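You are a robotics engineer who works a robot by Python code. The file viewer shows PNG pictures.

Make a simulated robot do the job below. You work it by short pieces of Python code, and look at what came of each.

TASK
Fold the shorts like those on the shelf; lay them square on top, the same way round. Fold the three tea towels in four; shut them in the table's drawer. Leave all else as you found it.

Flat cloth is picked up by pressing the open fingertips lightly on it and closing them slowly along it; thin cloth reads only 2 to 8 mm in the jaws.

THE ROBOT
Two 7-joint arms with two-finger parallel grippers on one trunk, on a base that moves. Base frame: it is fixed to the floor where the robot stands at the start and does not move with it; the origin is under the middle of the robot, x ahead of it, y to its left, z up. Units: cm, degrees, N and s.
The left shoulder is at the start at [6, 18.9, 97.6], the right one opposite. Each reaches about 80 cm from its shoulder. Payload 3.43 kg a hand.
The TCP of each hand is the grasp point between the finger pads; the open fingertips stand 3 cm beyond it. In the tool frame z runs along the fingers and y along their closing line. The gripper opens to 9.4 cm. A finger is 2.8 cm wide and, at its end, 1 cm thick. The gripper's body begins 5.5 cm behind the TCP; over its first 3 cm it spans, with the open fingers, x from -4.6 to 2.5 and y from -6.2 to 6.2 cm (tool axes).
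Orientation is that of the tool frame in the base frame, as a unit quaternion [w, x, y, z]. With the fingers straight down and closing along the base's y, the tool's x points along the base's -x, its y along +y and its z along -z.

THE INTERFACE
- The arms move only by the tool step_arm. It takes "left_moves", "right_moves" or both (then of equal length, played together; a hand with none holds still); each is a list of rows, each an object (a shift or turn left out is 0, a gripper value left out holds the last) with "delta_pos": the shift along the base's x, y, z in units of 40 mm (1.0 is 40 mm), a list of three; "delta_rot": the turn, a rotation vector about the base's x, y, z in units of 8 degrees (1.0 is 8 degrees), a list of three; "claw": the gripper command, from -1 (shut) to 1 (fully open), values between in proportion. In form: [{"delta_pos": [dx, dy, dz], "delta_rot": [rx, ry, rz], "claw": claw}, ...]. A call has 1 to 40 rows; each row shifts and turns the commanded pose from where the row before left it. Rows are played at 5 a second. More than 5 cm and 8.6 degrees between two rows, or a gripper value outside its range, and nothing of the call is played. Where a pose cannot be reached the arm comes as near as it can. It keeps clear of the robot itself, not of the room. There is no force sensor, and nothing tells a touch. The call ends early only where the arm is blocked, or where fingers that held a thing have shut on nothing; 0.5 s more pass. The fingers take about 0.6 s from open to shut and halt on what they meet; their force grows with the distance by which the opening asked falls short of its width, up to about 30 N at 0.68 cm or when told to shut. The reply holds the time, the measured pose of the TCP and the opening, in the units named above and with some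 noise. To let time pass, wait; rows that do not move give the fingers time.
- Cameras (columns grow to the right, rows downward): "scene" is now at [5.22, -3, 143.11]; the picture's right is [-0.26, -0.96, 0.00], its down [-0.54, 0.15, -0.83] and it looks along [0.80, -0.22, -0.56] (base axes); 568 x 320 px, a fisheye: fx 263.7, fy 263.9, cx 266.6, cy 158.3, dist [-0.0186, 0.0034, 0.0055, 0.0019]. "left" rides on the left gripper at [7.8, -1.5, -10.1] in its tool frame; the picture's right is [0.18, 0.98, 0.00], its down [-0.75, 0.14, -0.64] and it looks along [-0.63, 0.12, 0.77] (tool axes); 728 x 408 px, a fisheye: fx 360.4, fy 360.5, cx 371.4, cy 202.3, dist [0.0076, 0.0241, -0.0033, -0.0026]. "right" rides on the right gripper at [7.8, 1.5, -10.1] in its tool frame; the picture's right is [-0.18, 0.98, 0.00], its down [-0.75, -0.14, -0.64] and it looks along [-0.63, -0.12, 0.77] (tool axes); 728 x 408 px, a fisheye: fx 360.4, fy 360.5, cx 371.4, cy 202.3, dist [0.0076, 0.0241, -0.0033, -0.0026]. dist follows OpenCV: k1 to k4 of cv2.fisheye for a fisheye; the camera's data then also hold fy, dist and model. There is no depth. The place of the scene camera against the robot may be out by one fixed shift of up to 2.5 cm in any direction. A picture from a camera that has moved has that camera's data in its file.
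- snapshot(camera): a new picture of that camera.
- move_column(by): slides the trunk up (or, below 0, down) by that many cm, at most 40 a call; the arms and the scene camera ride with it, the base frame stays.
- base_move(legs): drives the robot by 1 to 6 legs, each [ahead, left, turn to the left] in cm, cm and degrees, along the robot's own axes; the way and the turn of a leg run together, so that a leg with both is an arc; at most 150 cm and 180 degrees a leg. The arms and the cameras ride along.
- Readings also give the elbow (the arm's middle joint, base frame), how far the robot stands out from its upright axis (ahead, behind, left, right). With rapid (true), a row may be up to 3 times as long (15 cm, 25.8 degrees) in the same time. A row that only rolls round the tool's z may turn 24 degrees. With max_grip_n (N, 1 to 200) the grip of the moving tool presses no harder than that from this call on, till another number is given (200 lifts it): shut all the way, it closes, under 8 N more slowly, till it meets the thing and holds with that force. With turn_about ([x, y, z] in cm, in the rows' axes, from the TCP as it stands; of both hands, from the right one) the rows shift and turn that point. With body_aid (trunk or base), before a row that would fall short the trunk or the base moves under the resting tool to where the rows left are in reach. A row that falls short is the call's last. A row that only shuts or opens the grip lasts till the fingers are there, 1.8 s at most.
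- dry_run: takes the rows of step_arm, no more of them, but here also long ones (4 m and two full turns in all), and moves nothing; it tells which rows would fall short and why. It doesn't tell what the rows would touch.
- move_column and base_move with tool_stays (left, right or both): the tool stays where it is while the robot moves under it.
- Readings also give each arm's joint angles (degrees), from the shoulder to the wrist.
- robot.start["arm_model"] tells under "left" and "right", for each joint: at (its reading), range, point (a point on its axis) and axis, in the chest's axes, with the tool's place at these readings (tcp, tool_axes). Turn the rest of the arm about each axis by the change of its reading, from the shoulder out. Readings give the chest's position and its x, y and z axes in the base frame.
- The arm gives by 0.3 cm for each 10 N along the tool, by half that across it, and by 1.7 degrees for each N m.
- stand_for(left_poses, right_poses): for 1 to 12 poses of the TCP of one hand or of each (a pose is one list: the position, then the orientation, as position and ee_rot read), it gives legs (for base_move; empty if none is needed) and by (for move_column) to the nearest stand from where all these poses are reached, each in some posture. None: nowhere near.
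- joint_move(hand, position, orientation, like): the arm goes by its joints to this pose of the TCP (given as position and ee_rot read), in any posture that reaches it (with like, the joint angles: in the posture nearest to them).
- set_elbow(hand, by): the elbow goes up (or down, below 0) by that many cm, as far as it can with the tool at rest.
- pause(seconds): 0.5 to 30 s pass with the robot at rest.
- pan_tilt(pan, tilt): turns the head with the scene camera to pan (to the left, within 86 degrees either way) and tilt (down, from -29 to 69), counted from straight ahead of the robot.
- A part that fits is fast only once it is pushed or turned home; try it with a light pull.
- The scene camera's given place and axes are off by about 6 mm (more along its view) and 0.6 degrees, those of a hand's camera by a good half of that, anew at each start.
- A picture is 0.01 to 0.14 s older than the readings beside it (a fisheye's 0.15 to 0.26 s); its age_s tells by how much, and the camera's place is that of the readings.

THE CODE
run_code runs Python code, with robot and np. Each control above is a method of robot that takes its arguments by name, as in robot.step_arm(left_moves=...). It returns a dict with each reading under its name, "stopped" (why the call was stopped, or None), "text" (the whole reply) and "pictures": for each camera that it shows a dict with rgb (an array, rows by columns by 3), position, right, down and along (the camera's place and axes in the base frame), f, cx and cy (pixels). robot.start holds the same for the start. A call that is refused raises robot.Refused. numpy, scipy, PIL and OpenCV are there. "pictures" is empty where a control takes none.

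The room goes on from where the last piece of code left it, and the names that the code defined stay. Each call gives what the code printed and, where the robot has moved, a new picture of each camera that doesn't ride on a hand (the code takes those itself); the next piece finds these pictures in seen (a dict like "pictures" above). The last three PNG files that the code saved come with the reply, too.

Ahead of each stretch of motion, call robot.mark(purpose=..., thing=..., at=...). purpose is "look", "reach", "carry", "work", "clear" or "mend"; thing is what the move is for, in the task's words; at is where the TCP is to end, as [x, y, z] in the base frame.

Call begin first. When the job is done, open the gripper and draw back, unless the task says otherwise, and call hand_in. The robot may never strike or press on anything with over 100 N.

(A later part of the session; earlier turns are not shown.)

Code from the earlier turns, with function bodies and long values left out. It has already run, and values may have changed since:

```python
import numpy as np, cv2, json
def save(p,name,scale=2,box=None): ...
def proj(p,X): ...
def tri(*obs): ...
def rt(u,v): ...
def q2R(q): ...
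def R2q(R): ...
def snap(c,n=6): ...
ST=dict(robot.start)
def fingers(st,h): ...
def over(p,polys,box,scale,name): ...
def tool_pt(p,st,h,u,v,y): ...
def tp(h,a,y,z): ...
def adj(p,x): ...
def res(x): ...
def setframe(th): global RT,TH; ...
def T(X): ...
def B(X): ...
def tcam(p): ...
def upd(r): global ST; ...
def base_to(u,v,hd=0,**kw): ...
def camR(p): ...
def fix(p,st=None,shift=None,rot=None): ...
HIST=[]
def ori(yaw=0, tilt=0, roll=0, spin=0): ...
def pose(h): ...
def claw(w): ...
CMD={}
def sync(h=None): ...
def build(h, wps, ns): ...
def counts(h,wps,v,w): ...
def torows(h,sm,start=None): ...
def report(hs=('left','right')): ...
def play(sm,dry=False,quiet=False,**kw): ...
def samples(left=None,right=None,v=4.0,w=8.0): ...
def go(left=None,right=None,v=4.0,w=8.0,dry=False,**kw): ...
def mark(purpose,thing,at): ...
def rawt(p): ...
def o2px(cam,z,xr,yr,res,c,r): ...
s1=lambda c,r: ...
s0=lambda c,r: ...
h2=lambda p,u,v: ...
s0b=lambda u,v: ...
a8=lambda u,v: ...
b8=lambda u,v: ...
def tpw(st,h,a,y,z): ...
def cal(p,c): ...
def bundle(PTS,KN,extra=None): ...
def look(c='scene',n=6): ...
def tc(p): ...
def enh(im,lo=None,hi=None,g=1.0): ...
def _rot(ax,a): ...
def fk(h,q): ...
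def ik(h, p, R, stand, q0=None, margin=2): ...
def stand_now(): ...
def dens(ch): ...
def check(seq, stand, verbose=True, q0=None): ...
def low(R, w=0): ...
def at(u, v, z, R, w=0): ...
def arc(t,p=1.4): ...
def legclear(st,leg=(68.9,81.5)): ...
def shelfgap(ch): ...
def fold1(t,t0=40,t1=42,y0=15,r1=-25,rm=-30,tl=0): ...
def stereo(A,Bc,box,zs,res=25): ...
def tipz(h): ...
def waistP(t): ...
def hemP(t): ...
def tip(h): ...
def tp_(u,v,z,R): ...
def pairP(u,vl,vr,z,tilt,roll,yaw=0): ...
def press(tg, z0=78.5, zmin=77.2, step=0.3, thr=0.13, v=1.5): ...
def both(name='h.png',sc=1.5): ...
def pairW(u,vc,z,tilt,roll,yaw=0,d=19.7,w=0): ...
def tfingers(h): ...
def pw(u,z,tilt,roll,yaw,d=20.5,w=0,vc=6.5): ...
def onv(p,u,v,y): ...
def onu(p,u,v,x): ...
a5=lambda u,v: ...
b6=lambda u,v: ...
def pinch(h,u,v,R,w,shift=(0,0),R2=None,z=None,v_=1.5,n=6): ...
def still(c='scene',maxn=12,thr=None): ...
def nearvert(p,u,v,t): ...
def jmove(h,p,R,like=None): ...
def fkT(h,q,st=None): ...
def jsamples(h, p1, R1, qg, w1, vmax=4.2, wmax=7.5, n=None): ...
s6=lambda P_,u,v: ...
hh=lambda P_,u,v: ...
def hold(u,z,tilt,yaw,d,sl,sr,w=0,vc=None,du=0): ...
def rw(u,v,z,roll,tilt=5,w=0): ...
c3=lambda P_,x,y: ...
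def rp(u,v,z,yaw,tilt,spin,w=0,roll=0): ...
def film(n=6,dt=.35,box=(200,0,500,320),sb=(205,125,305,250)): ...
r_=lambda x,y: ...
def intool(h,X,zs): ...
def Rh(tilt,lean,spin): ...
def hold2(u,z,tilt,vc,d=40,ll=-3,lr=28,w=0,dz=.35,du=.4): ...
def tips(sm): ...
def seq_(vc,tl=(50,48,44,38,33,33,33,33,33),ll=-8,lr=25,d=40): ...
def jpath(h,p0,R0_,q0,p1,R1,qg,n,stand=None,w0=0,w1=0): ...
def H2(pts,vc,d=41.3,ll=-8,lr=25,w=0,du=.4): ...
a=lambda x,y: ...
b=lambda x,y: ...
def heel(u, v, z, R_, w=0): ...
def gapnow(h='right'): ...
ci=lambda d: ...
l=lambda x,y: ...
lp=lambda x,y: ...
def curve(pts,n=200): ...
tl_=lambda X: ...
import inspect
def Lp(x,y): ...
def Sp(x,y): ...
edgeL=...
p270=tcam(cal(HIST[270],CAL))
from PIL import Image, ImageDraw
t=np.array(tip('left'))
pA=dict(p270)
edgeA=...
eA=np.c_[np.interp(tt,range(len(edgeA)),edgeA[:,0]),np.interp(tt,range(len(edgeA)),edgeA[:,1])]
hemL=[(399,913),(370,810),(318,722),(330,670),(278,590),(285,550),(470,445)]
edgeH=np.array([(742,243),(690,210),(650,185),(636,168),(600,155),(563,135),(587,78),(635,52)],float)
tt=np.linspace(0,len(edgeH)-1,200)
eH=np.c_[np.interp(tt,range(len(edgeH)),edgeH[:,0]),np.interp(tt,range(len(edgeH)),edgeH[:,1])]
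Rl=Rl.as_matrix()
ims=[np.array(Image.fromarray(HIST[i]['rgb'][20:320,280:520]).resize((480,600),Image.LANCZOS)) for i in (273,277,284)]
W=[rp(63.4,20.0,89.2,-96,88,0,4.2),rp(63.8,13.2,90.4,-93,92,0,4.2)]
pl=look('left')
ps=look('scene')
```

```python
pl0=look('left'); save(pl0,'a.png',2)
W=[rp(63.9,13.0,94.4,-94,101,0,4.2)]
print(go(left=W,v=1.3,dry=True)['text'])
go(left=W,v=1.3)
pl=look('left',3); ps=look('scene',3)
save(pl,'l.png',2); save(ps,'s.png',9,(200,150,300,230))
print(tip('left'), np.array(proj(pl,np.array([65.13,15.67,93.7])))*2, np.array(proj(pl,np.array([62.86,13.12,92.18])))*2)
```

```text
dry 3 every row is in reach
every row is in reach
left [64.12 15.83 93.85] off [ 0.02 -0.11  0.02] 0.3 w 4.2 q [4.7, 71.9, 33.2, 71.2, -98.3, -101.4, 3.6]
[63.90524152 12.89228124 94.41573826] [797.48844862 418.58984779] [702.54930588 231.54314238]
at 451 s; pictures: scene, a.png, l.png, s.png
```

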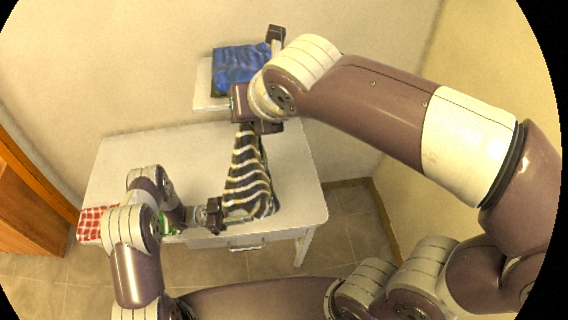

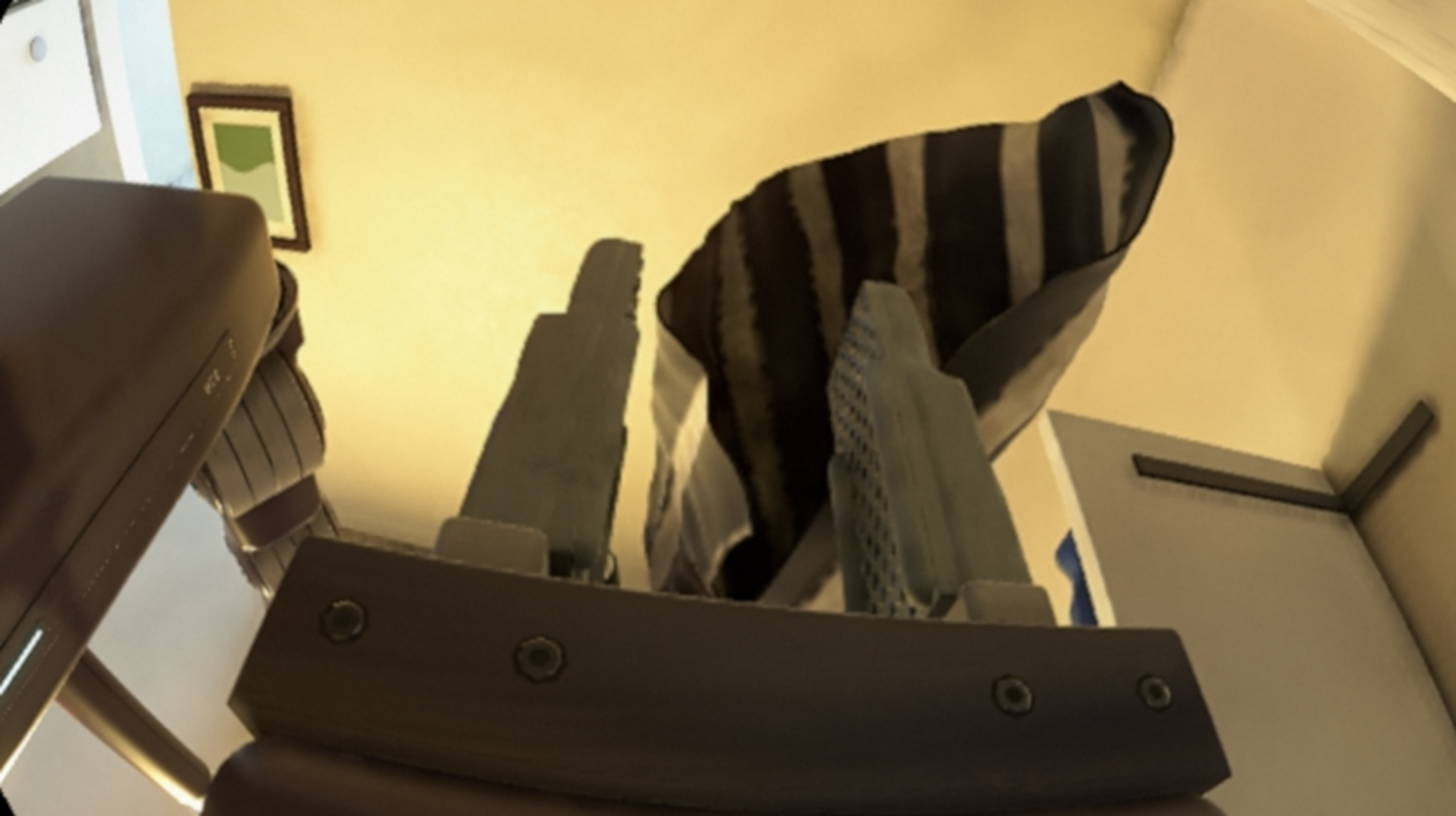

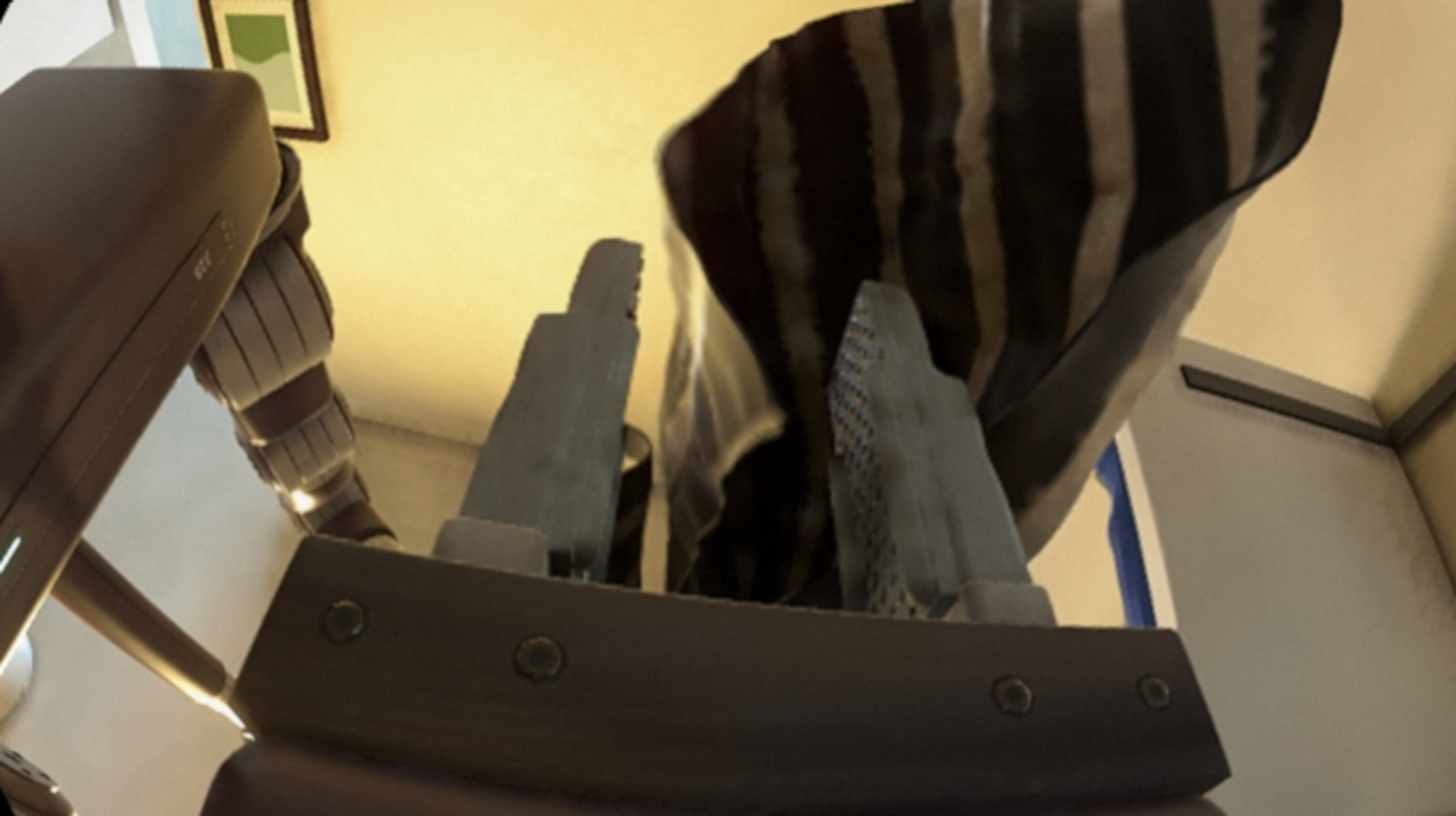

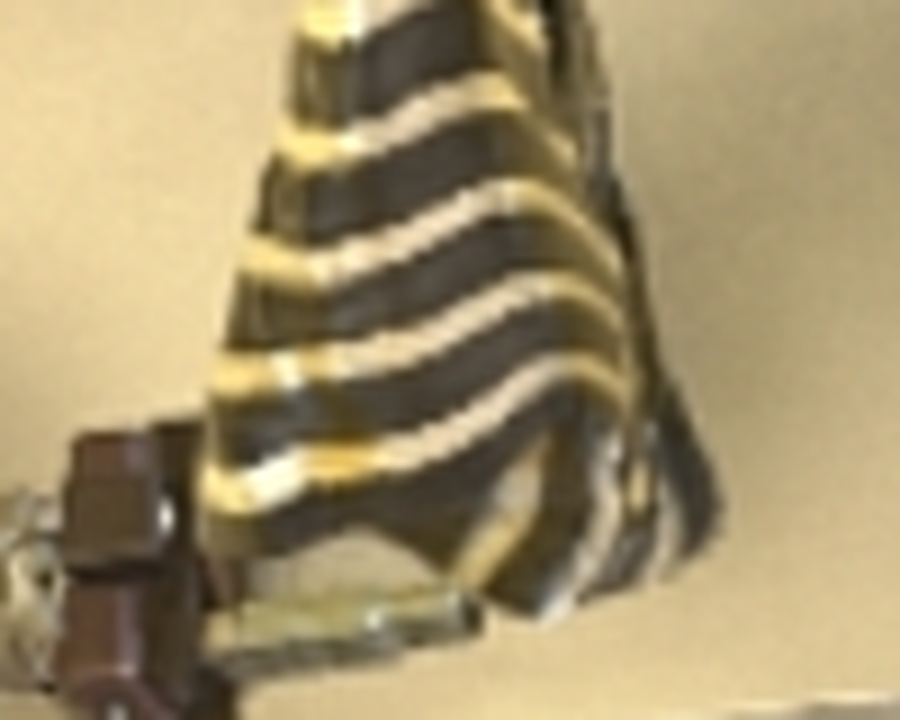

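```python
a=rp(63.8,12.8,95.0,-95,101,0,3.0); b=rp(63.8,12.8,95.1,-96,101,0,0)
go(left=[a+(1.0,2),b+(1.0,4),b+(1.0,2)])
pl=look('left',4); ps=look('scene',4)
save(pl,'l.png',2); save(ps,'s.png',9,(200,150,300,230))
print(tip('left'),tip('right'), np.linalg.norm(np.array(tip('left'))-tip('right')))
```

```text
left [64.12 15.63 94.52] off [ 0.01 -0.1  -0.01] 0.5 w 0.49 q [4.2, 70.9, 32.9, 71.7, -99.1, -101.7, 4.8]
[63.82854223 12.69490913 95.08691318] [ 63.51445685  11.47760309 132.14089386] 37.07530131554692
at 454 s; pictures: scene, l.png, s.png
```

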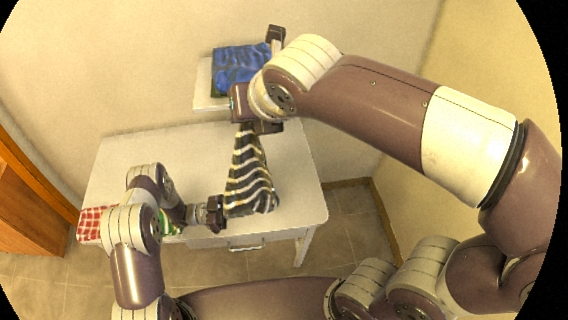

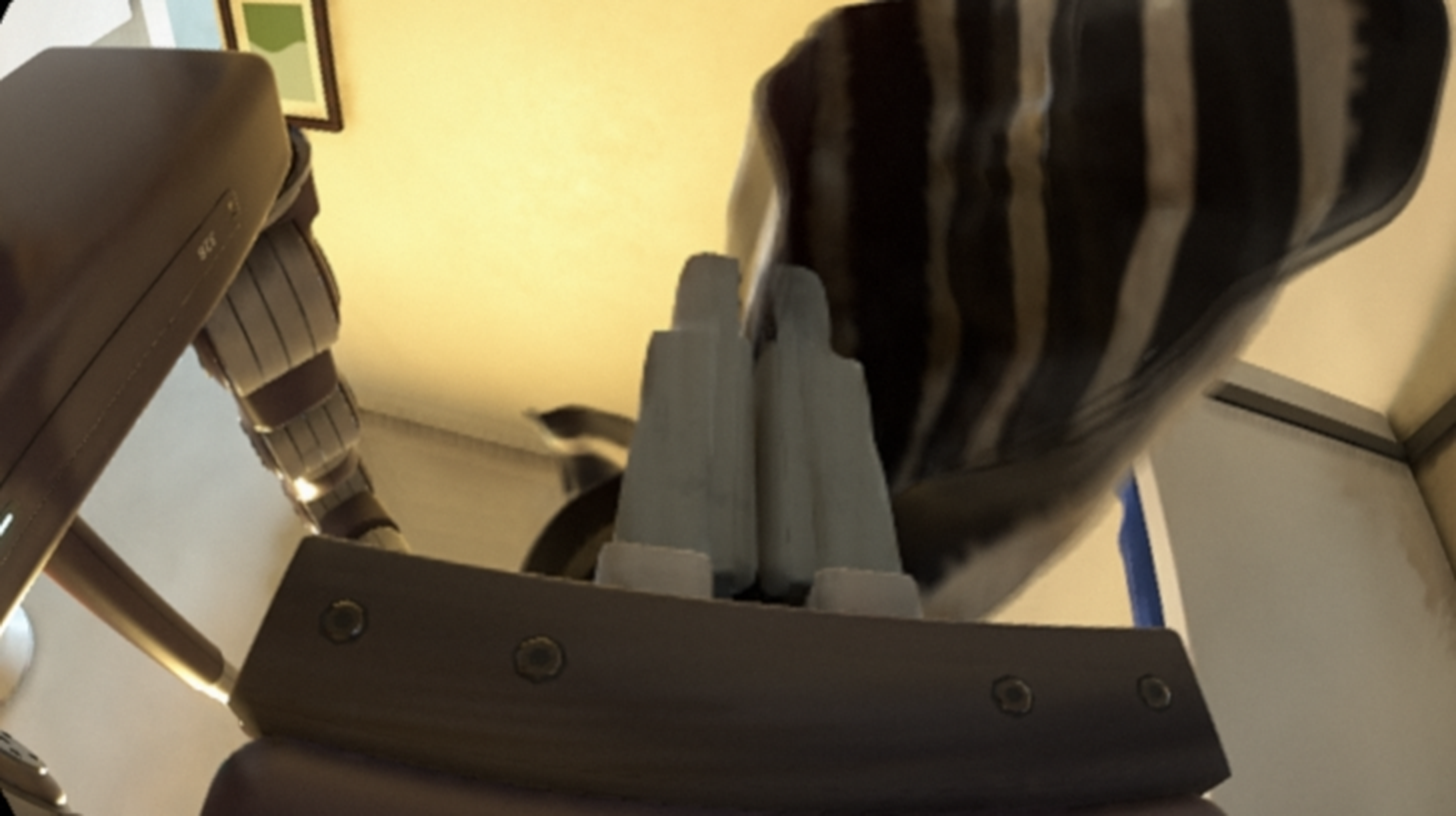

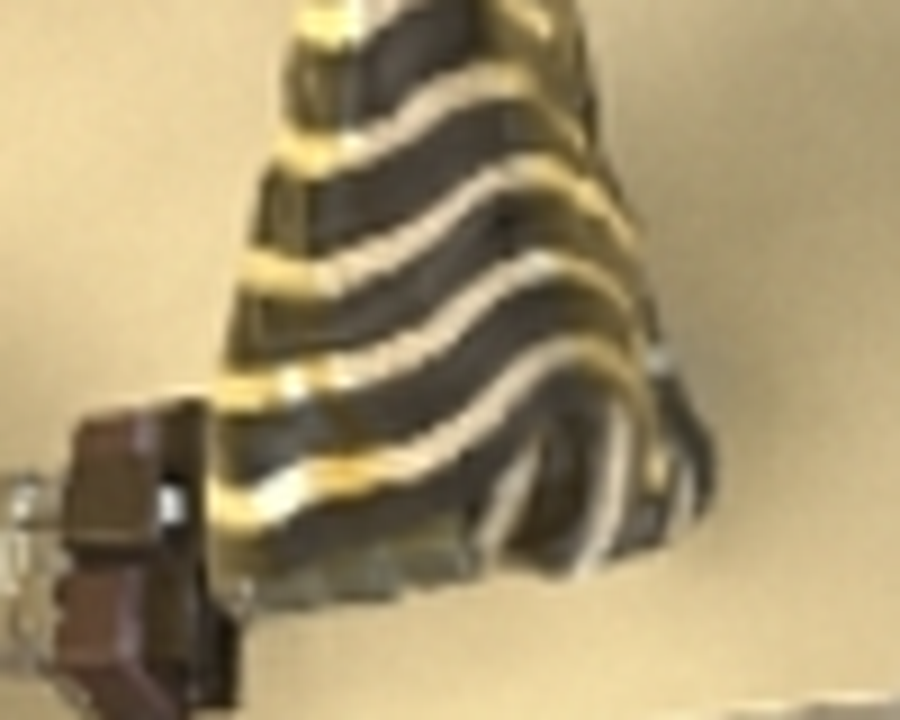

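```python
from scipy.spatial.transform import Rotation as Rot
h=hold2(62,112,42,12.5,38,-8,25)
print([ (np.round(x[0],2), np.round(x[1].as_matrix()[:,2],2), np.round(x[1].as_matrix()[:,0],2)) for x in (h if not isinstance(h,dict) else h.values())])
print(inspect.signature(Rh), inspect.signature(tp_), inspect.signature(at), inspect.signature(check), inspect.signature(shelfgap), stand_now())
print(np.round(Rh(42,-8,90).as_matrix(),2), np.round(Rh(42,25,-90).as_matrix(),2))
print(np.round(pose('left')[0],2), np.round(pose('left')[1].as_matrix(),2))
print(np.round(pose('right')[0],2), np.round(pose('right')[1].as_matrix(),2))
```

```text
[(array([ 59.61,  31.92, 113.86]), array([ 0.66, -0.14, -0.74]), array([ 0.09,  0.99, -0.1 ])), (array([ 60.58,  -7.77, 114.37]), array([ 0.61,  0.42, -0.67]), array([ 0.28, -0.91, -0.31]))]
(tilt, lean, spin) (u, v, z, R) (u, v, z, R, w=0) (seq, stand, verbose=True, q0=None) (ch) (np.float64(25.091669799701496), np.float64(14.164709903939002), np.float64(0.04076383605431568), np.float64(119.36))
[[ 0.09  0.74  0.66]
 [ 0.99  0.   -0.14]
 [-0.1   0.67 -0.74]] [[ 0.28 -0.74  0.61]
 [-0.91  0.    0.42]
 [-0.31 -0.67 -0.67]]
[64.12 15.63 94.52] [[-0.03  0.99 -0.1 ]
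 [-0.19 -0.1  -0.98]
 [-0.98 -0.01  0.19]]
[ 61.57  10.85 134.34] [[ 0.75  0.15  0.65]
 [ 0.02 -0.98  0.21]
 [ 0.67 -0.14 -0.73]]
at 454 s; pictures: none, as the robot has not moved
```

```python
Z180=Rot.from_rotvec([0,0,np.pi])
def hb(u,z,tilt,vc=12.5,d=38,ll=-8,lr=25,w=0,dz=0.35,du=0.4):
    L,R_=hold2(u,z,tilt,vc,d,ll,lr,w,dz,du)
    return L,(R_[0],R_[1]*Z180)+tuple(R_[2:])
print(hold2(62,112,42,12.5,38,-8,25)[1][2:])
PATH=[(62,112,42),(59.5,103.5,42),(68,99.5,37),(79,93.5,33),(86.5,88.3,30),(83,89.6,32),(77,88,34),(71.6,83.5,36),(69.4,80.1,38)]
def testpath(stand,lr,q0r=(-20,40,-30,90,60,30,20),ll=-8):
    ql=np.array([4.2,70.9,32.9,71.7,-99.1,-101.7,4.8]); qr=np.array(q0r,float)
    for p in PATH:
        L,R_=hb(*p,lr=lr,ll=ll)
        ql,el,chl=ik('left',L[0],L[1],stand,ql); qr,er,chr_=ik('right',R_[0],R_[1],stand,qr)
        print(p,'L',np.round(ql).astype(int),round(el,2),round(shelfgap(chl),1),'R',np.round(qr).astype(int),round(er,2),round(shelfgap(chr_),1))
for st_,lr in [((25.1,14.2,0,119.4),25),((22,12.5,0,119.4),25),((25.1,14.2,0,119.4),10)]:
    print(st_,lr); testpath(st_,lr)
```

```text
(0,)
(25.1, 14.2, 0, 119.4) 25
(62, 112, 42) L [  7 -16  20 145 -63 -15 -34] 1.58 27.1 R [ 34  -2  10 144  83  44 -26] 0.0 27.1
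(59.5, 103.5, 42) L [  8 -16  45 145 -22 -37 -78] 0.0 31.7 R [ 39   6  29 142 103  47 -59] 0.0 30.5
(68, 99.5, 37) L [  4   2  44 123 -23 -28 -73] 0.01 25.3 R [ 26  21  25 125 107  40 -47] 0.0 23.9
(79, 93.5, 33) L [  3  28  35  98 -33 -17 -60] 0.01 19.7 R [ 18  44  15 101  97  34 -26] 0.0 17.8
(86.5, 88.3, 30) L [  2  56  11  88 -60 -11 -32] 0.01 16.0 R [15 64  4 82 79 32 -2] 0.01 13.5
(83, 89.6, 32) L [  3  42  28  89 -40 -15 -54] 0.02 18.5 R [ 16  56  11  91  92  33 -18] 0.01 16.3
(77, 88, 34) L [  3  32  45  93 -23 -26 -72] 0.0 24.5 R [ 19  49  22  99 109  37 -43] 0.0 22.7
(71.6, 83.5, 36) L [  4  34  55  94 -16 -40 -81] 0.0 31.7 R [ 22  51  32 100 121  44 -63] 0.0 29.6
(69.4, 80.1, 38) L [  4  40  60  90 -14 -49 -84] 0.01 32.6 R [ 25  56  36  97 125  49 -72] 0.01 30.5
(22, 12.5, 0, 119.4) 25
(62, 112, 42) L [ 11 -16  24 140 -62 -17 -37] 0.02 28.2 R [ 26   4   5 143  90  40 -26] 0.02 27.1
(59.5, 103.5, 42) L [ 12 -15  48 136 -31 -33 -73] 0.0 31.7 R [ 29  12  22 142 112  46 -59] 0.0 30.5
(68, 99.5, 37) L [  8   4  45 115 -32 -24 -67] 0.01 25.3 R [ 20  27  17 125 110  38 -45] 0.01 23.9
(79, 93.5, 33) L [  5  34  30  93 -48 -15 -48] 0.0 19.7 R [ 14  51   6 100  95  32 -20] 0.0 17.8
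(86.5, 88.3, 30) L [  4  68  -6  89 -91 -10  -3] 0.02 16.0 R [12 72 -4 77 73 32  8] 0.0 13.4
(83, 89.6, 32) L [  5  54  11  92 -53 -13 -42] 0.02 18.5 R [ 13  63   1  89  88  31 -10] 0.0 16.3
(77, 88, 34) L [  5  42  31  95 -28 -24 -68] 0.01 24.5 R [ 15  56  11  99 109  35 -38] 0.0 22.7
(71.6, 83.5, 36) L [  7  43  41  97 -19 -38 -80] 0.0 31.7 R [ 18  57  21 102 124  43 -59] 0.0 30.1
(69.4, 80.1, 38) L [  7  49  45  94 -17 -47 -84] 0.01 33.3 R [ 19  62  25 100 129  48 -69] 0.01 31.1
(25.1, 14.2, 0, 119.4) 10
(62, 112, 42) L [  7 -16  20 145 -63 -15 -34] 1.58 27.1 R [ 20  13 -24 145  46  33  27] 7.19 23.7
(59.5, 103.5, 42) L [  8 -16  45 145 -22 -37 -78] 0.0 31.7 R [ 24 -16  44 141 133  35 -68] 0.0 30.5
(68, 99.5, 37) L [  4   2  44 123 -23 -28 -73] 0.01 25.3 R [ 14   2  44 120 137  27 -62] 0.01 23.9
(79, 93.5, 33) L [  3  28  35  98 -33 -17 -60] 0.01 19.7 R [  9  30  32  97 126  18 -45] 0.01 17.8
(86.5, 88.3, 30) L [  2  56  11  88 -60 -11 -32] 0.01 16.0 R [  8  59   6  88  97  14 -14] 0.02 13.4
(83, 89.6, 32) L [  3  42  28  89 -40 -15 -54] 0.02 18.5 R [  8  45  23  90 120  17 -39] 0.01 16.4
(77, 88, 34) L [  3  32  45  93 -23 -26 -72] 0.0 24.5 R [ 10  34  42  92 141  25 -63] 0.0 22.7
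(71.6, 83.5, 36) L [  4  34  55  94 -16 -40 -81] 0.0 31.7 R [ 12  34  55  92 151  38 -77] 0.0 30.1
(69.4, 80.1, 38) L [  4  40  60  90 -14 -49 -84] 0.01 32.6 R [ 13  39  60  88 154  45 -82] 0.01 32.0
at 454 s; pictures: none, as the robot has not moved
```

```python
mark('work','black tea towel',(63.5,11.5,132.3))
p0,R0=CMD['right'][0],CMD['right'][1]
W=[(np.array(p0),R0*Rot.from_rotvec([0,0,np.radians(a)]),0) for a in (80,160,240,258)]
print(go(right=W,w=18,dry=True)['text'])
go(right=W,w=18)
ps=look('scene',2); pl=look('left',2); pr=look('right',2)
save(ps,'s.png',5,(170,70,340,240)); save(pl,'l.png',1.5); save(pr,'r.png',1.5)
```

```text
dry 16 every row is in reach
every row is in reach
right [ 61.57  10.87 134.39] off [ 0.01  0.01 -0.1 ] 0.3 w 0.24 q [-33.5, -12.0, -12.7, 124.9, -17.2, 38.9, 115.1]
at 458 s; pictures: scene, s.png, l.png, r.png
```

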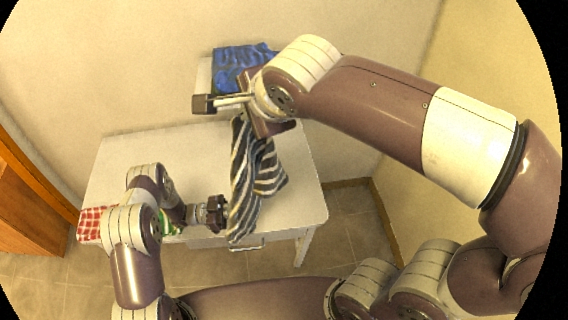

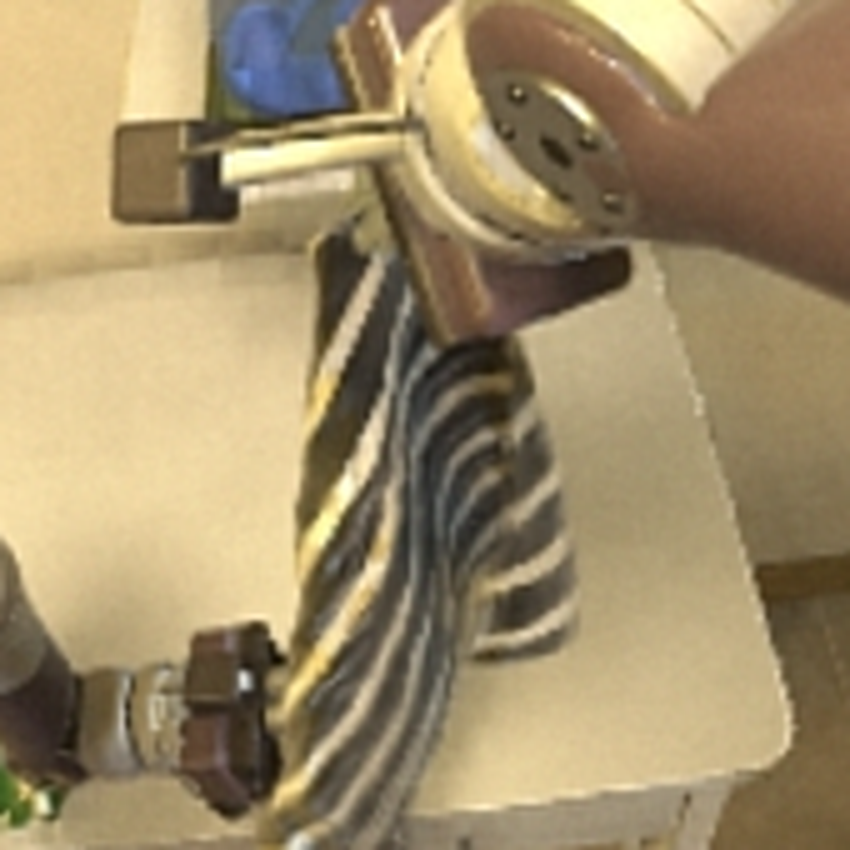

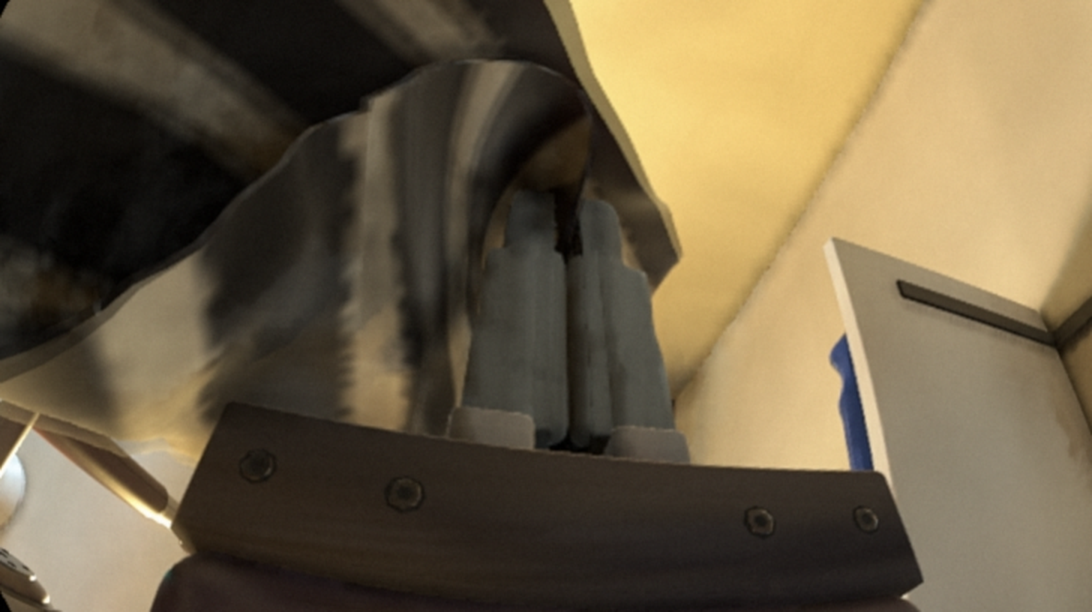

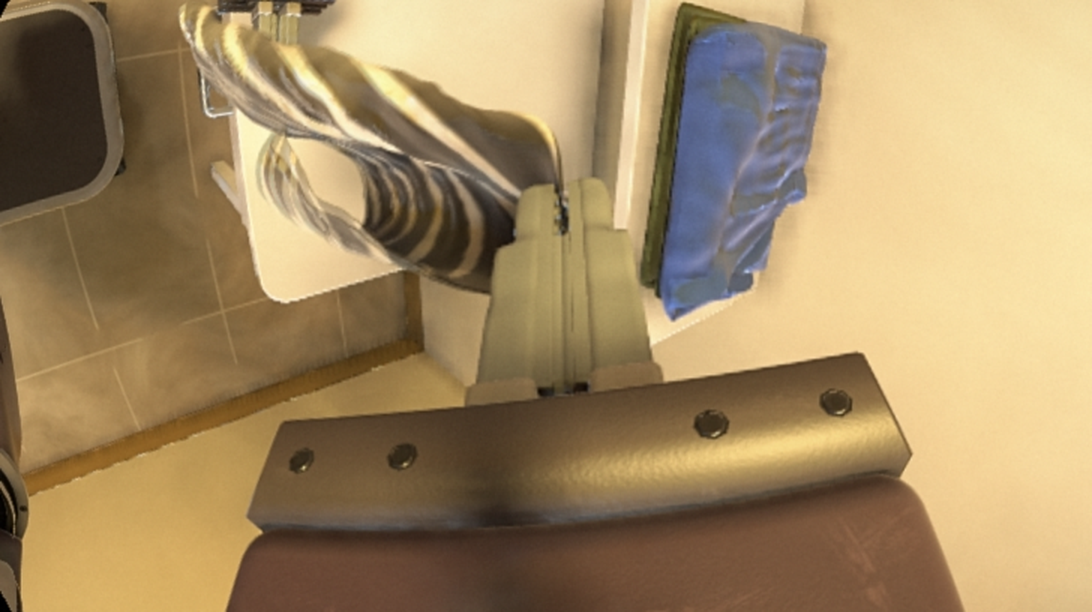

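```python
from scipy.spatial.transform import Slerp
def tipc(h): 
    p,R=CMD[h][0],CMD[h][1]; return np.array(p)+3*R.as_matrix()[:,2],R
tl,RL0=tipc('left'); tr,RR0=tipc('right')
L1,R1=hb(65,110,42,12.5,38.3)
tl1=L1[0]+3*L1[1].as_matrix()[:,2]; tr1=R1[0]+3*R1[1].as_matrix()[:,2]
sl=Slerp([0,1],Rot.concatenate([RL0,L1[1]])); sr=Slerp([0,1],Rot.concatenate([RR0,R1[1]]))
d0=tr-tl; d1=tr1-tl1; m0=(tl+tr)/2; m1=(tl1+tr1)/2
WL=[];WR=[]
for s in np.linspace(0,1,7)[1:]:
    a=np.arccos(d0@d1/np.linalg.norm(d0)/np.linalg.norm(d1))
    e=np.sin((1-s)*a)*d0/np.linalg.norm(d0)+np.sin(s*a)*d1/np.linalg.norm(d1); e/=np.linalg.norm(e)
    D=(1-s)*np.linalg.norm(d0)+s*np.linalg.norm(d1)-0.8*np.sin(np.pi*s); m=(1-s)*m0+s*m1
    Rl_,Rr_=sl(s),sr(s)
    WL.append((m-e*D/2-3*Rl_.as_matrix()[:,2],Rl_,0)); WR.append((m+e*D/2-3*Rr_.as_matrix()[:,2],Rr_,0))
    print(np.round(m-e*D/2,1),np.round(m+e*D/2,1))
ql=np.array([4.2,70.9,32.9,71.7,-99.1,-101.7,4.8]); qr=np.array([-33.5,-12.0,-12.7,124.9,-17.2,38.9,115.1])
for a,b in zip(WL,WR):
    ql,el,_=ik('left',a[0],a[1],stand_now(),ql); qr,er,_=ik('right',b[0],b[1],stand_now(),qr); print(np.round(ql),round(el,2),np.round(qr),round(er,2))
print(go(left=WL,right=WR,v=2.6,w=7,dry=True)['text'])
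ps=look('scene'); save(ps,'s.png',5,(170,70,340,260))
```

```text
[63.9 17.5 95.3] [ 63.8   7.  130.8]
[64.  21.8 96.7] [ 64.2   2.8 128.3]
[64.2 25.5 98.9] [ 64.5  -0.9 124.8]
[ 64.3  28.5 101.9] [ 64.8  -3.7 120.6]
[ 64.4  30.6 105.6] [ 65.1  -5.7 115.7]
[ 64.6  31.6 109.6] [ 65.4  -6.6 110.4]
[  12.   76.   35.   74.  -94. -111.    9.] 0.0 [-34. -16. -13. 136. -41.  33. 110.] 0.01
[  18.   53.   93.   30.  -77. -113.   38.] 0.95 [-31. -16. -12. 145. -73.  29. 115.] 2.1
[  24.   41.   93.   54.  -70. -113.   44.] 2.25 [ -25.  -16.   11.  145. -129.   38.  148.] 5.72
[  25.   24.   93.   80.  -55. -113.   56.] 2.8 [ -13.  -16.   28.  145. -162.   53.  149.] 6.85
[   1.    1.   93.  104.   -7. -113.   83.] 1.02 [ -12.  -16.   33.  145. -162.   53.  123.] 11.13
[-20. -11.  72. 130.  26. -92. 100.] 0.0 [ -14.  -16.   40.  144. -162.   53.   96.] 15.63
dry 30 left hand would fall short: row 11, 12, 13, 15, 17, 19, 22, 26, 27, 28, 29, 30 (row 11: joint 3, 6 at its end (1 is at the shoulder); short by 0.4 cm and 2.0 degrees; the last pose is in reach with the trunk moved by -5.0 cm; with body_aid the robot looks for a place from which the rows are in reach)
right hand would fall short: row 9, 10, 11, 12, 13, 14, 15, 16, 17, 18, 19, 20, 21, 22, 23, 24, 25, 26, 27, 28, 29, 30 (row 9: joint 2, 4 at its end (1 is at the shoulder); short by 0.8 cm and 4.0 degrees; another posture of the arm reaches the last pose; with body_aid the robot looks for a place from which the rows are in reach)
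left hand would fall short: row 11, 12, 13, 15, 17, 19, 22, 26, 27, 28, 29, 30 (row 11: joint 3, 6 at its end (1 is at the shoulder); short by 0.4 cm and 2.0 degrees; the last pose is in reach with the trunk moved by -5.0 cm; with body_aid the robot looks for a place from which the rows are in reach)
right hand would fall short: row 9, 10, 11, 12, 13, 14, 15, 16, 17, 18, 19, 20, 21, 22, 23, 24, 25, 26, 27, 28, 29, 30 (row 9: joint 2, 4 at its end (1 is at the shoulder); short by 0.8 cm and 4.0 degrees; another posture of the arm reaches the last pose; with body_aid the robot looks for a place from which the rows are in reach)
at 463 s; pictures: scene, s.png
```

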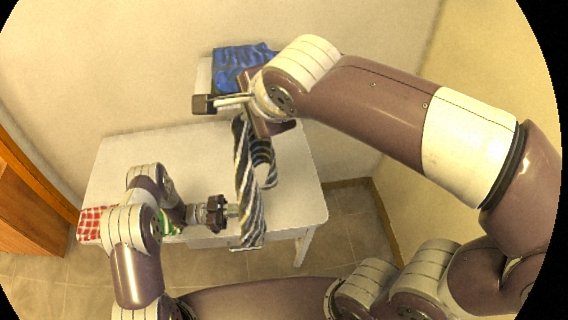

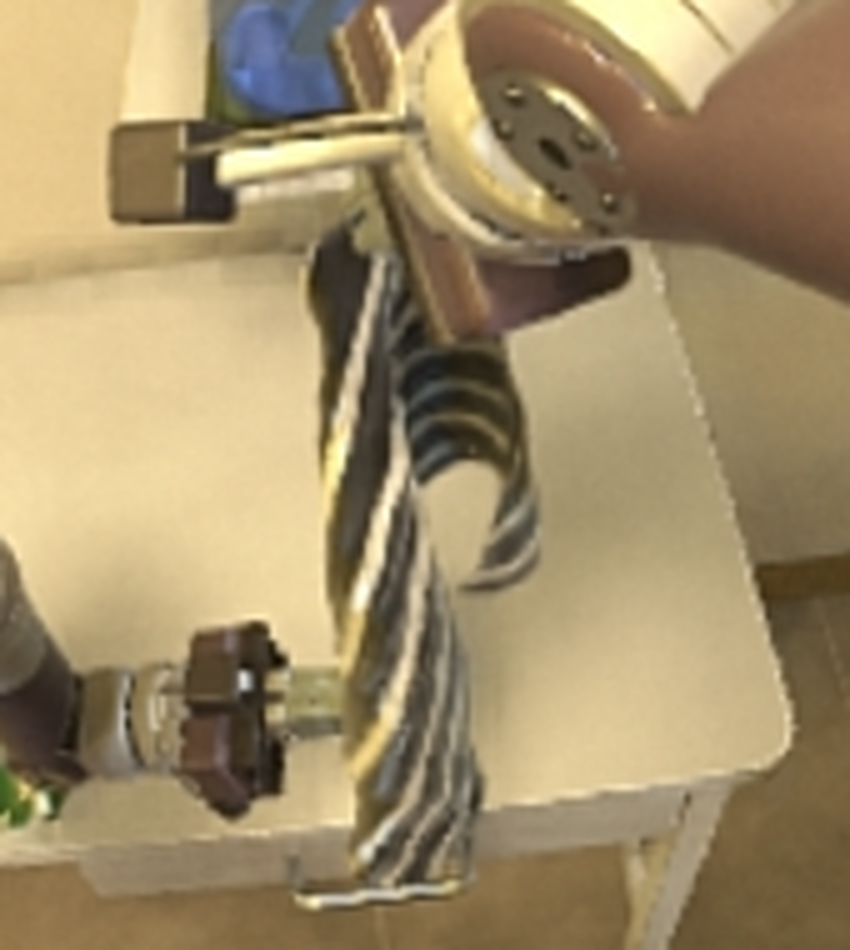

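```python
L1,R1=hb(66,109,42,12.5,38.3)
ql1,el,_=ik('left',L1[0],L1[1],stand_now(),np.array([7,-16,20,145,-63,-15,-34.])); qr1,er,_=ik('right',R1[0],R1[1],stand_now(),np.array([34,-2,10,144,83,44,-26.]))
print(np.round(ql1),el,np.round(qr1),er)
n=28
sL=jsamples('left',L1[0],L1[1],ql1,0,n=n); sR=jsamples('right',R1[0],R1[1],qr1,0,n=n)
print(type(sL),len(sL),sL[0])
def tipof(s): return np.array(s[0])+3*s[1].as_matrix()[:,2]
for a,b in list(zip(sL,sR))[1::2]:
    print(np.round(tipof(a),1),np.round(a[1].as_matrix()[:,2],2),np.round(tipof(b),1),np.round(b[1].as_matrix()[:,2],2),round(np.linalg.norm(tipof(a)-tipof(b)),1))
```

```text
[ -14.  -16.   50.  135. -157.   53.  -89.] 7.288401292659967 [ 31. -16.  59. 115. 109.  53. 131.] 10.211489703452628
ik err 7.288401292659969
left q [ -14.  -16.   50.  135. -157.   53.  -89.] rows 32
ik err 10.21148970345267
right q [ 31. -16.  59. 115. 109.  53. 131.] rows 28
<class 'list'> 32 (array([63.33372286, 15.15691529, 93.91568279]), Rotation.from_matrix(array([[ 0.05816581,  0.98788485, -0.14387589],
                            [-0.09908085, -0.1376957 , -0.98550641],
                            [-0.99337794,  0.07157812,  0.08987129]])), np.float64(0.0))
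[62.  11.9 93.3] [-0.18 -0.98 -0.01] [ 62.9  10.4 128.3] [ 0.57  0.22 -0.79] 35.1
[60.2 11.9 91.4] [-0.24 -0.95 -0.21] [ 62.1   9.6 124.9] [ 0.49  0.26 -0.83] 33.6
[58.7 12.8 89.7] [-0.27 -0.88 -0.4 ] [ 61.3   9.1 122.1] [ 0.43  0.32 -0.85] 32.6
[57.5 14.3 88.3] [-0.27 -0.78 -0.57] [ 60.7   8.8 119.8] [ 0.38  0.39 -0.84] 32.1
[56.8 16.4 87.2] [-0.23 -0.66 -0.71] [ 60.4   8.6 118. ] [ 0.35  0.48 -0.8 ] 31.9
[56.6 18.8 86.5] [-0.17 -0.53 -0.83] [ 60.4   8.4 116.5] [ 0.35  0.56 -0.75] 32.0
[56.8 21.3 86.4] [-0.08 -0.4  -0.91] [ 60.8   8.  115.5] [ 0.37  0.64 -0.67] 32.2
[57.5 23.9 86.7] [ 0.03 -0.27 -0.96] [ 61.5   7.4 114.6] [ 0.41  0.7  -0.58] 32.6
[58.5 26.3 87.6] [ 0.17 -0.14 -0.98] [ 62.4   6.3 113.9] [ 0.47  0.74 -0.48] 33.2
[59.8 28.4 89.1] [ 0.31 -0.04 -0.95] [ 63.5   4.8 113.2] [ 0.54  0.75 -0.37] 33.9
[61.3 30.2 91.2] [ 0.46  0.05 -0.89] [ 64.6   2.7 112.5] [ 0.63  0.74 -0.26] 34.9
[62.7 31.5 93.8] [ 0.6   0.12 -0.79] [6.560e+01 1.000e-01 1.116e+02] [ 0.71  0.69 -0.15] 36.2
[64.1 32.3 96.9] [ 0.74  0.15 -0.66] [ 66.2  -3.1 110.6] [ 0.79  0.61 -0.06] 38.0
[ 65.1  32.6 100.5] [ 0.85  0.16 -0.5 ] [ 66.4  -6.6 109.4] [0.87 0.5  0.01] 40.2
at 463 s; pictures: none, as the robot has not moved
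```

```python
import types, dis, builtins
def gl(code):
    out={i.argval for i in dis.get_instructions(code) if i.opname in('LOAD_GLOBAL','LOAD_NAME')}
    for c in code.co_consts:
        if isinstance(c,types.CodeType): out|=gl(c)
    return out
use={}
for k_,f_ in list(globals().items()):
    if isinstance(f_,types.FunctionType) and f_.__code__.co_filename.startswith('code'):
        for g_ in gl(f_.__code__):
            if g_ in globals() and not isinstance(globals()[g_],(types.FunctionType,types.ModuleType)): use.setdefault(g_,[]).append(k_)
for g_,v_ in use.items(): print(g_,type(globals()[g_]).__name__,v_[:8])
R0=Rot.from_matrix(np.diag([-1.,1,-1]))
print(np.round(Rh(42,-8,90).as_matrix(),2), np.round(Rh(42,25,-90).as_matrix(),2))
```

```text
S dict ['sc', 'res']
L dict ['lf', 'l']
R_ Rotation ['rt']
Rot type ['q2R', 'adj', 'setframe', 'base_to', 'ori', 'build', 'ik', 'Rh']
robot Robot ['snap', 'base_to', 'play', 'mark', 'still', 'jmove']
ST dict ['tp', 'upd', 'base_to', 'fix', 'look', 'pose', 'report', 'ik']
shared list ['res']
known list ['res']
CMD dict ['f', 'sync', 'build', 'counts', 'torows', 'report', 'play', 'press']
TH float64 ['setframe', 'base_to']
RT Rotation ['T', 'B', 'pose', 'jmove']
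CAM_SHIFT ndarray ['fix']
CAM_ROT ndarray ['fix']
CAL ndarray ['look', 'tc']
HIST list ['look']
R0 Rotation ['ori', 'Rh']
GRIP dict ['build', 'play', 'jsamples']
pS1 dict ['s1']
S1 ndarray ['s1']
St dict ['s0']
pS0 dict ['s0', 's0b']
pS2 dict ['a8', 'b8']
_M dict ['fk', 'ik']
ZT float ['fold1', 'hemP', 'waistP']
pl dict ['Lp']
R13 dict ['a5']
R12 dict ['b6']
ZC dict ['pinch']
VC int ['hold']
K ndarray ['ci']
dg ndarray ['ci']
w float ['ci']
R dict ['r_']
Rl_ Rotation ['tl_']
P ndarray ['tl_']
ps dict ['Sp']
Z180 Rotation ['hb']
PATH list ['testpath']
[[ 0.09  0.74  0.66]
 [ 0.99  0.   -0.14]
 [-0.1   0.67 -0.74]] [[ 0.28 -0.74  0.61]
 [-0.91  0.    0.42]
 [-0.31 -0.67 -0.67]]
at 463 s; pictures: none, as the robot has not moved
```

```python
def swing(L1,R1,npt=7,slack=0.8):
    tl,RL0=tipc('left'); tr,RR0=tipc('right')
    tl1=tipof(L1); tr1=tipof(R1)
    sl=Slerp([0,1],Rot.concatenate([RL0,L1[1]])); sr=Slerp([0,1],Rot.concatenate([RR0,R1[1]]))
    d0=tr-tl; d1=tr1-tl1; m0=(tl+tr)/2; m1=(tl1+tr1)/2; WL=[];WR=[]
    for s in np.linspace(0,1,npt)[1:]:
        a=np.arccos(d0@d1/np.linalg.norm(d0)/np.linalg.norm(d1))
        e=np.sin((1-s)*a)*d0/np.linalg.norm(d0)+np.sin(s*a)*d1/np.linalg.norm(d1); e/=np.linalg.norm(e)
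        D=(1-s)*np.linalg.norm(d0)+s*np.linalg.norm(d1)-slack*np.sin(np.pi*s); m=(1-s)*m0+s*m1
        A_,B_=sl(s),sr(s)
        WL.append((m-e*D/2-3*A_.as_matrix()[:,2],A_,0)); WR.append((m+e*D/2-3*B_.as_matrix()[:,2],B_,0))
    return WL,WR
L1,R1=hb(66,109,42,12.5,38.3)
WL,WR=swing(L1,R1)
ql=np.array(ST['left_joint angles'],float); qr=np.array(ST['right_joint angles'],float)
for a,b in zip(WL,WR):
    ql,el,_=ik('left',a[0],a[1],stand_now(),ql); qr,er,_=ik('right',b[0],b[1],stand_now(),qr); print(np.round(ql),round(el,2),np.round(qr),round(er,2))
r=go(left=WL,right=WR,v=2.6,w=7,dry=True)
```

```text
[  13.   57.   37.   82. -103.  -87.   -2.] 0.0 [-18. -15. -12. 130.   4.  34.  89.] 0.01
[  20.   41.   41.   94. -103.  -73.   -8.] 0.02 [ -3. -16. -10. 135.  28.  32.  58.] 0.02
[ 23.  25.  43. 105. -99. -60. -14.] 0.0 [ 11. -14.  -6. 138.  50.  34.  29.] 0.0
[ 23.   8.  44. 115. -91. -48. -21.] 0.0 [ 20.  -9.  -0. 140.  67.  36.   5.] 0.0
[ 18.  -9.  45. 124. -78. -34. -27.] 0.0 [ 26.  -2.   7. 139.  81.  39. -15.] 0.0
[  6. -16.  35. 135. -39. -19. -56.] 0.01 [ 29.   6.  16. 136.  93.  42. -33.] 0.0
dry 18 every row is in reach
at 463 s; pictures: scene
```

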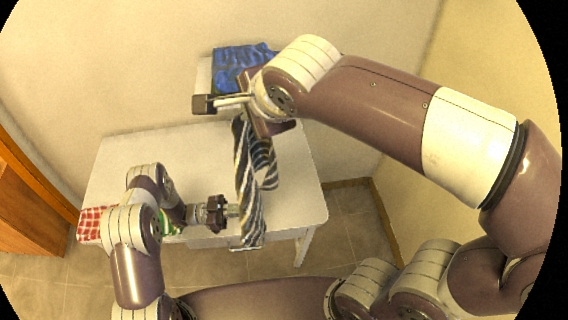

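```python
L1,R1=hb(63,107.5,42,12.5,38.3)
WL,WR=swing(L1,R1)
r=go(left=WL,right=WR,v=2.6,w=7,dry=True)
if 'every row is in reach' in r['text']:
    mark('work','black tea towel',(63,12.5,107.5))
    go(left=WL,right=WR,v=2.6,w=7)
    ps=look('scene',2); pl=look('left',2); pr=look('right',2)
    save(ps,'s.png',4,(130,110,400,290)); save(pl,'l.png',1.5); save(pr,'r.png',1.5)
```

```text
dry 18 every row is in reach
left [ 60.56  31.91 109.4 ] off [-0.05 -0.16  0.04] 0.2 w 0.21 q [6.1, -17.3, 34.2, 142.2, -31.5, -23.3, -65.4]
right [ 61.53  -7.89 109.74] off [-0.05  0.03 -0.13] 0.3 w 0.24 q [33.1, -0.3, 24.6, 137.1, 94.2, 43.3, -39.3]
at 468 s; pictures: scene, s.png, l.png, r.png
```

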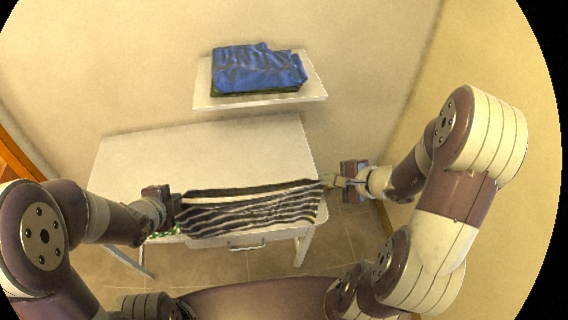

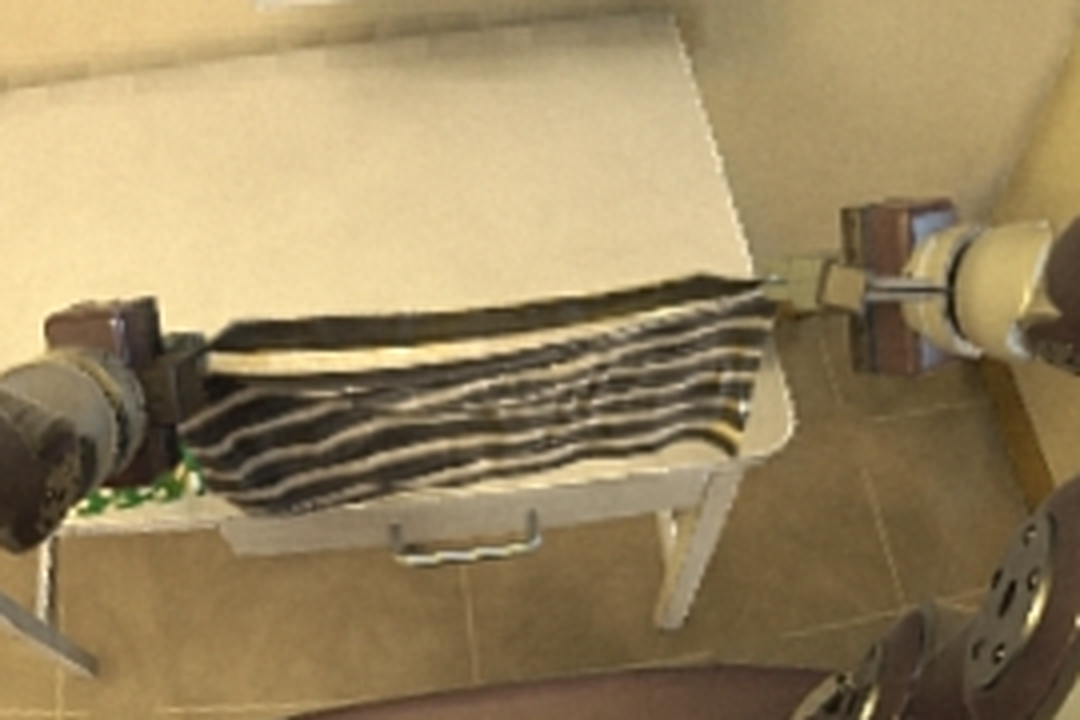

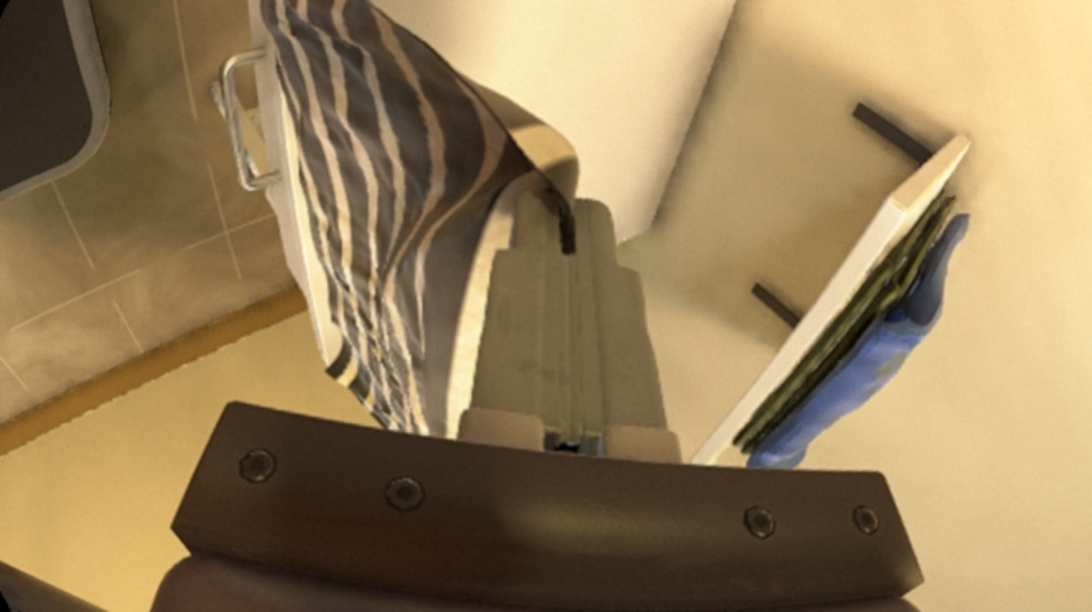

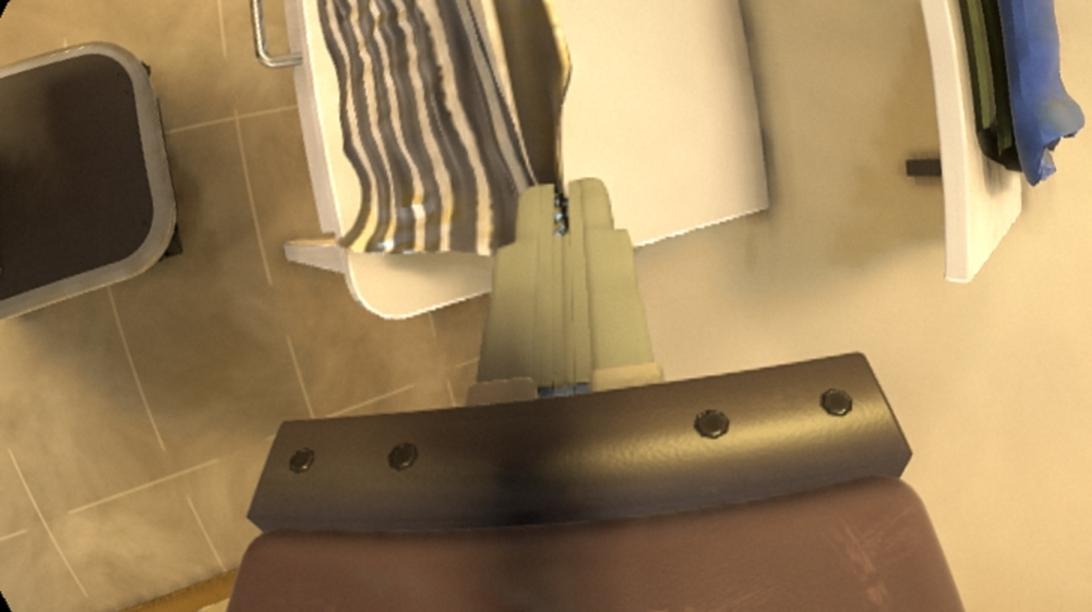

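```python
ps=look('scene'); pl=look('left'); pr=look('right')
save(ps,'s.png',7,(150,160,350,260)); save(pl,'l.png',2); save(pr,'r.png',2)
print(tip('left'),tip('right'))
```

```text
[ 62.54674259  31.50388301 107.18969472] [ 63.35277986  -6.62318568 107.71754716]
at 469 s; pictures: s.png, l.png, r.png
```

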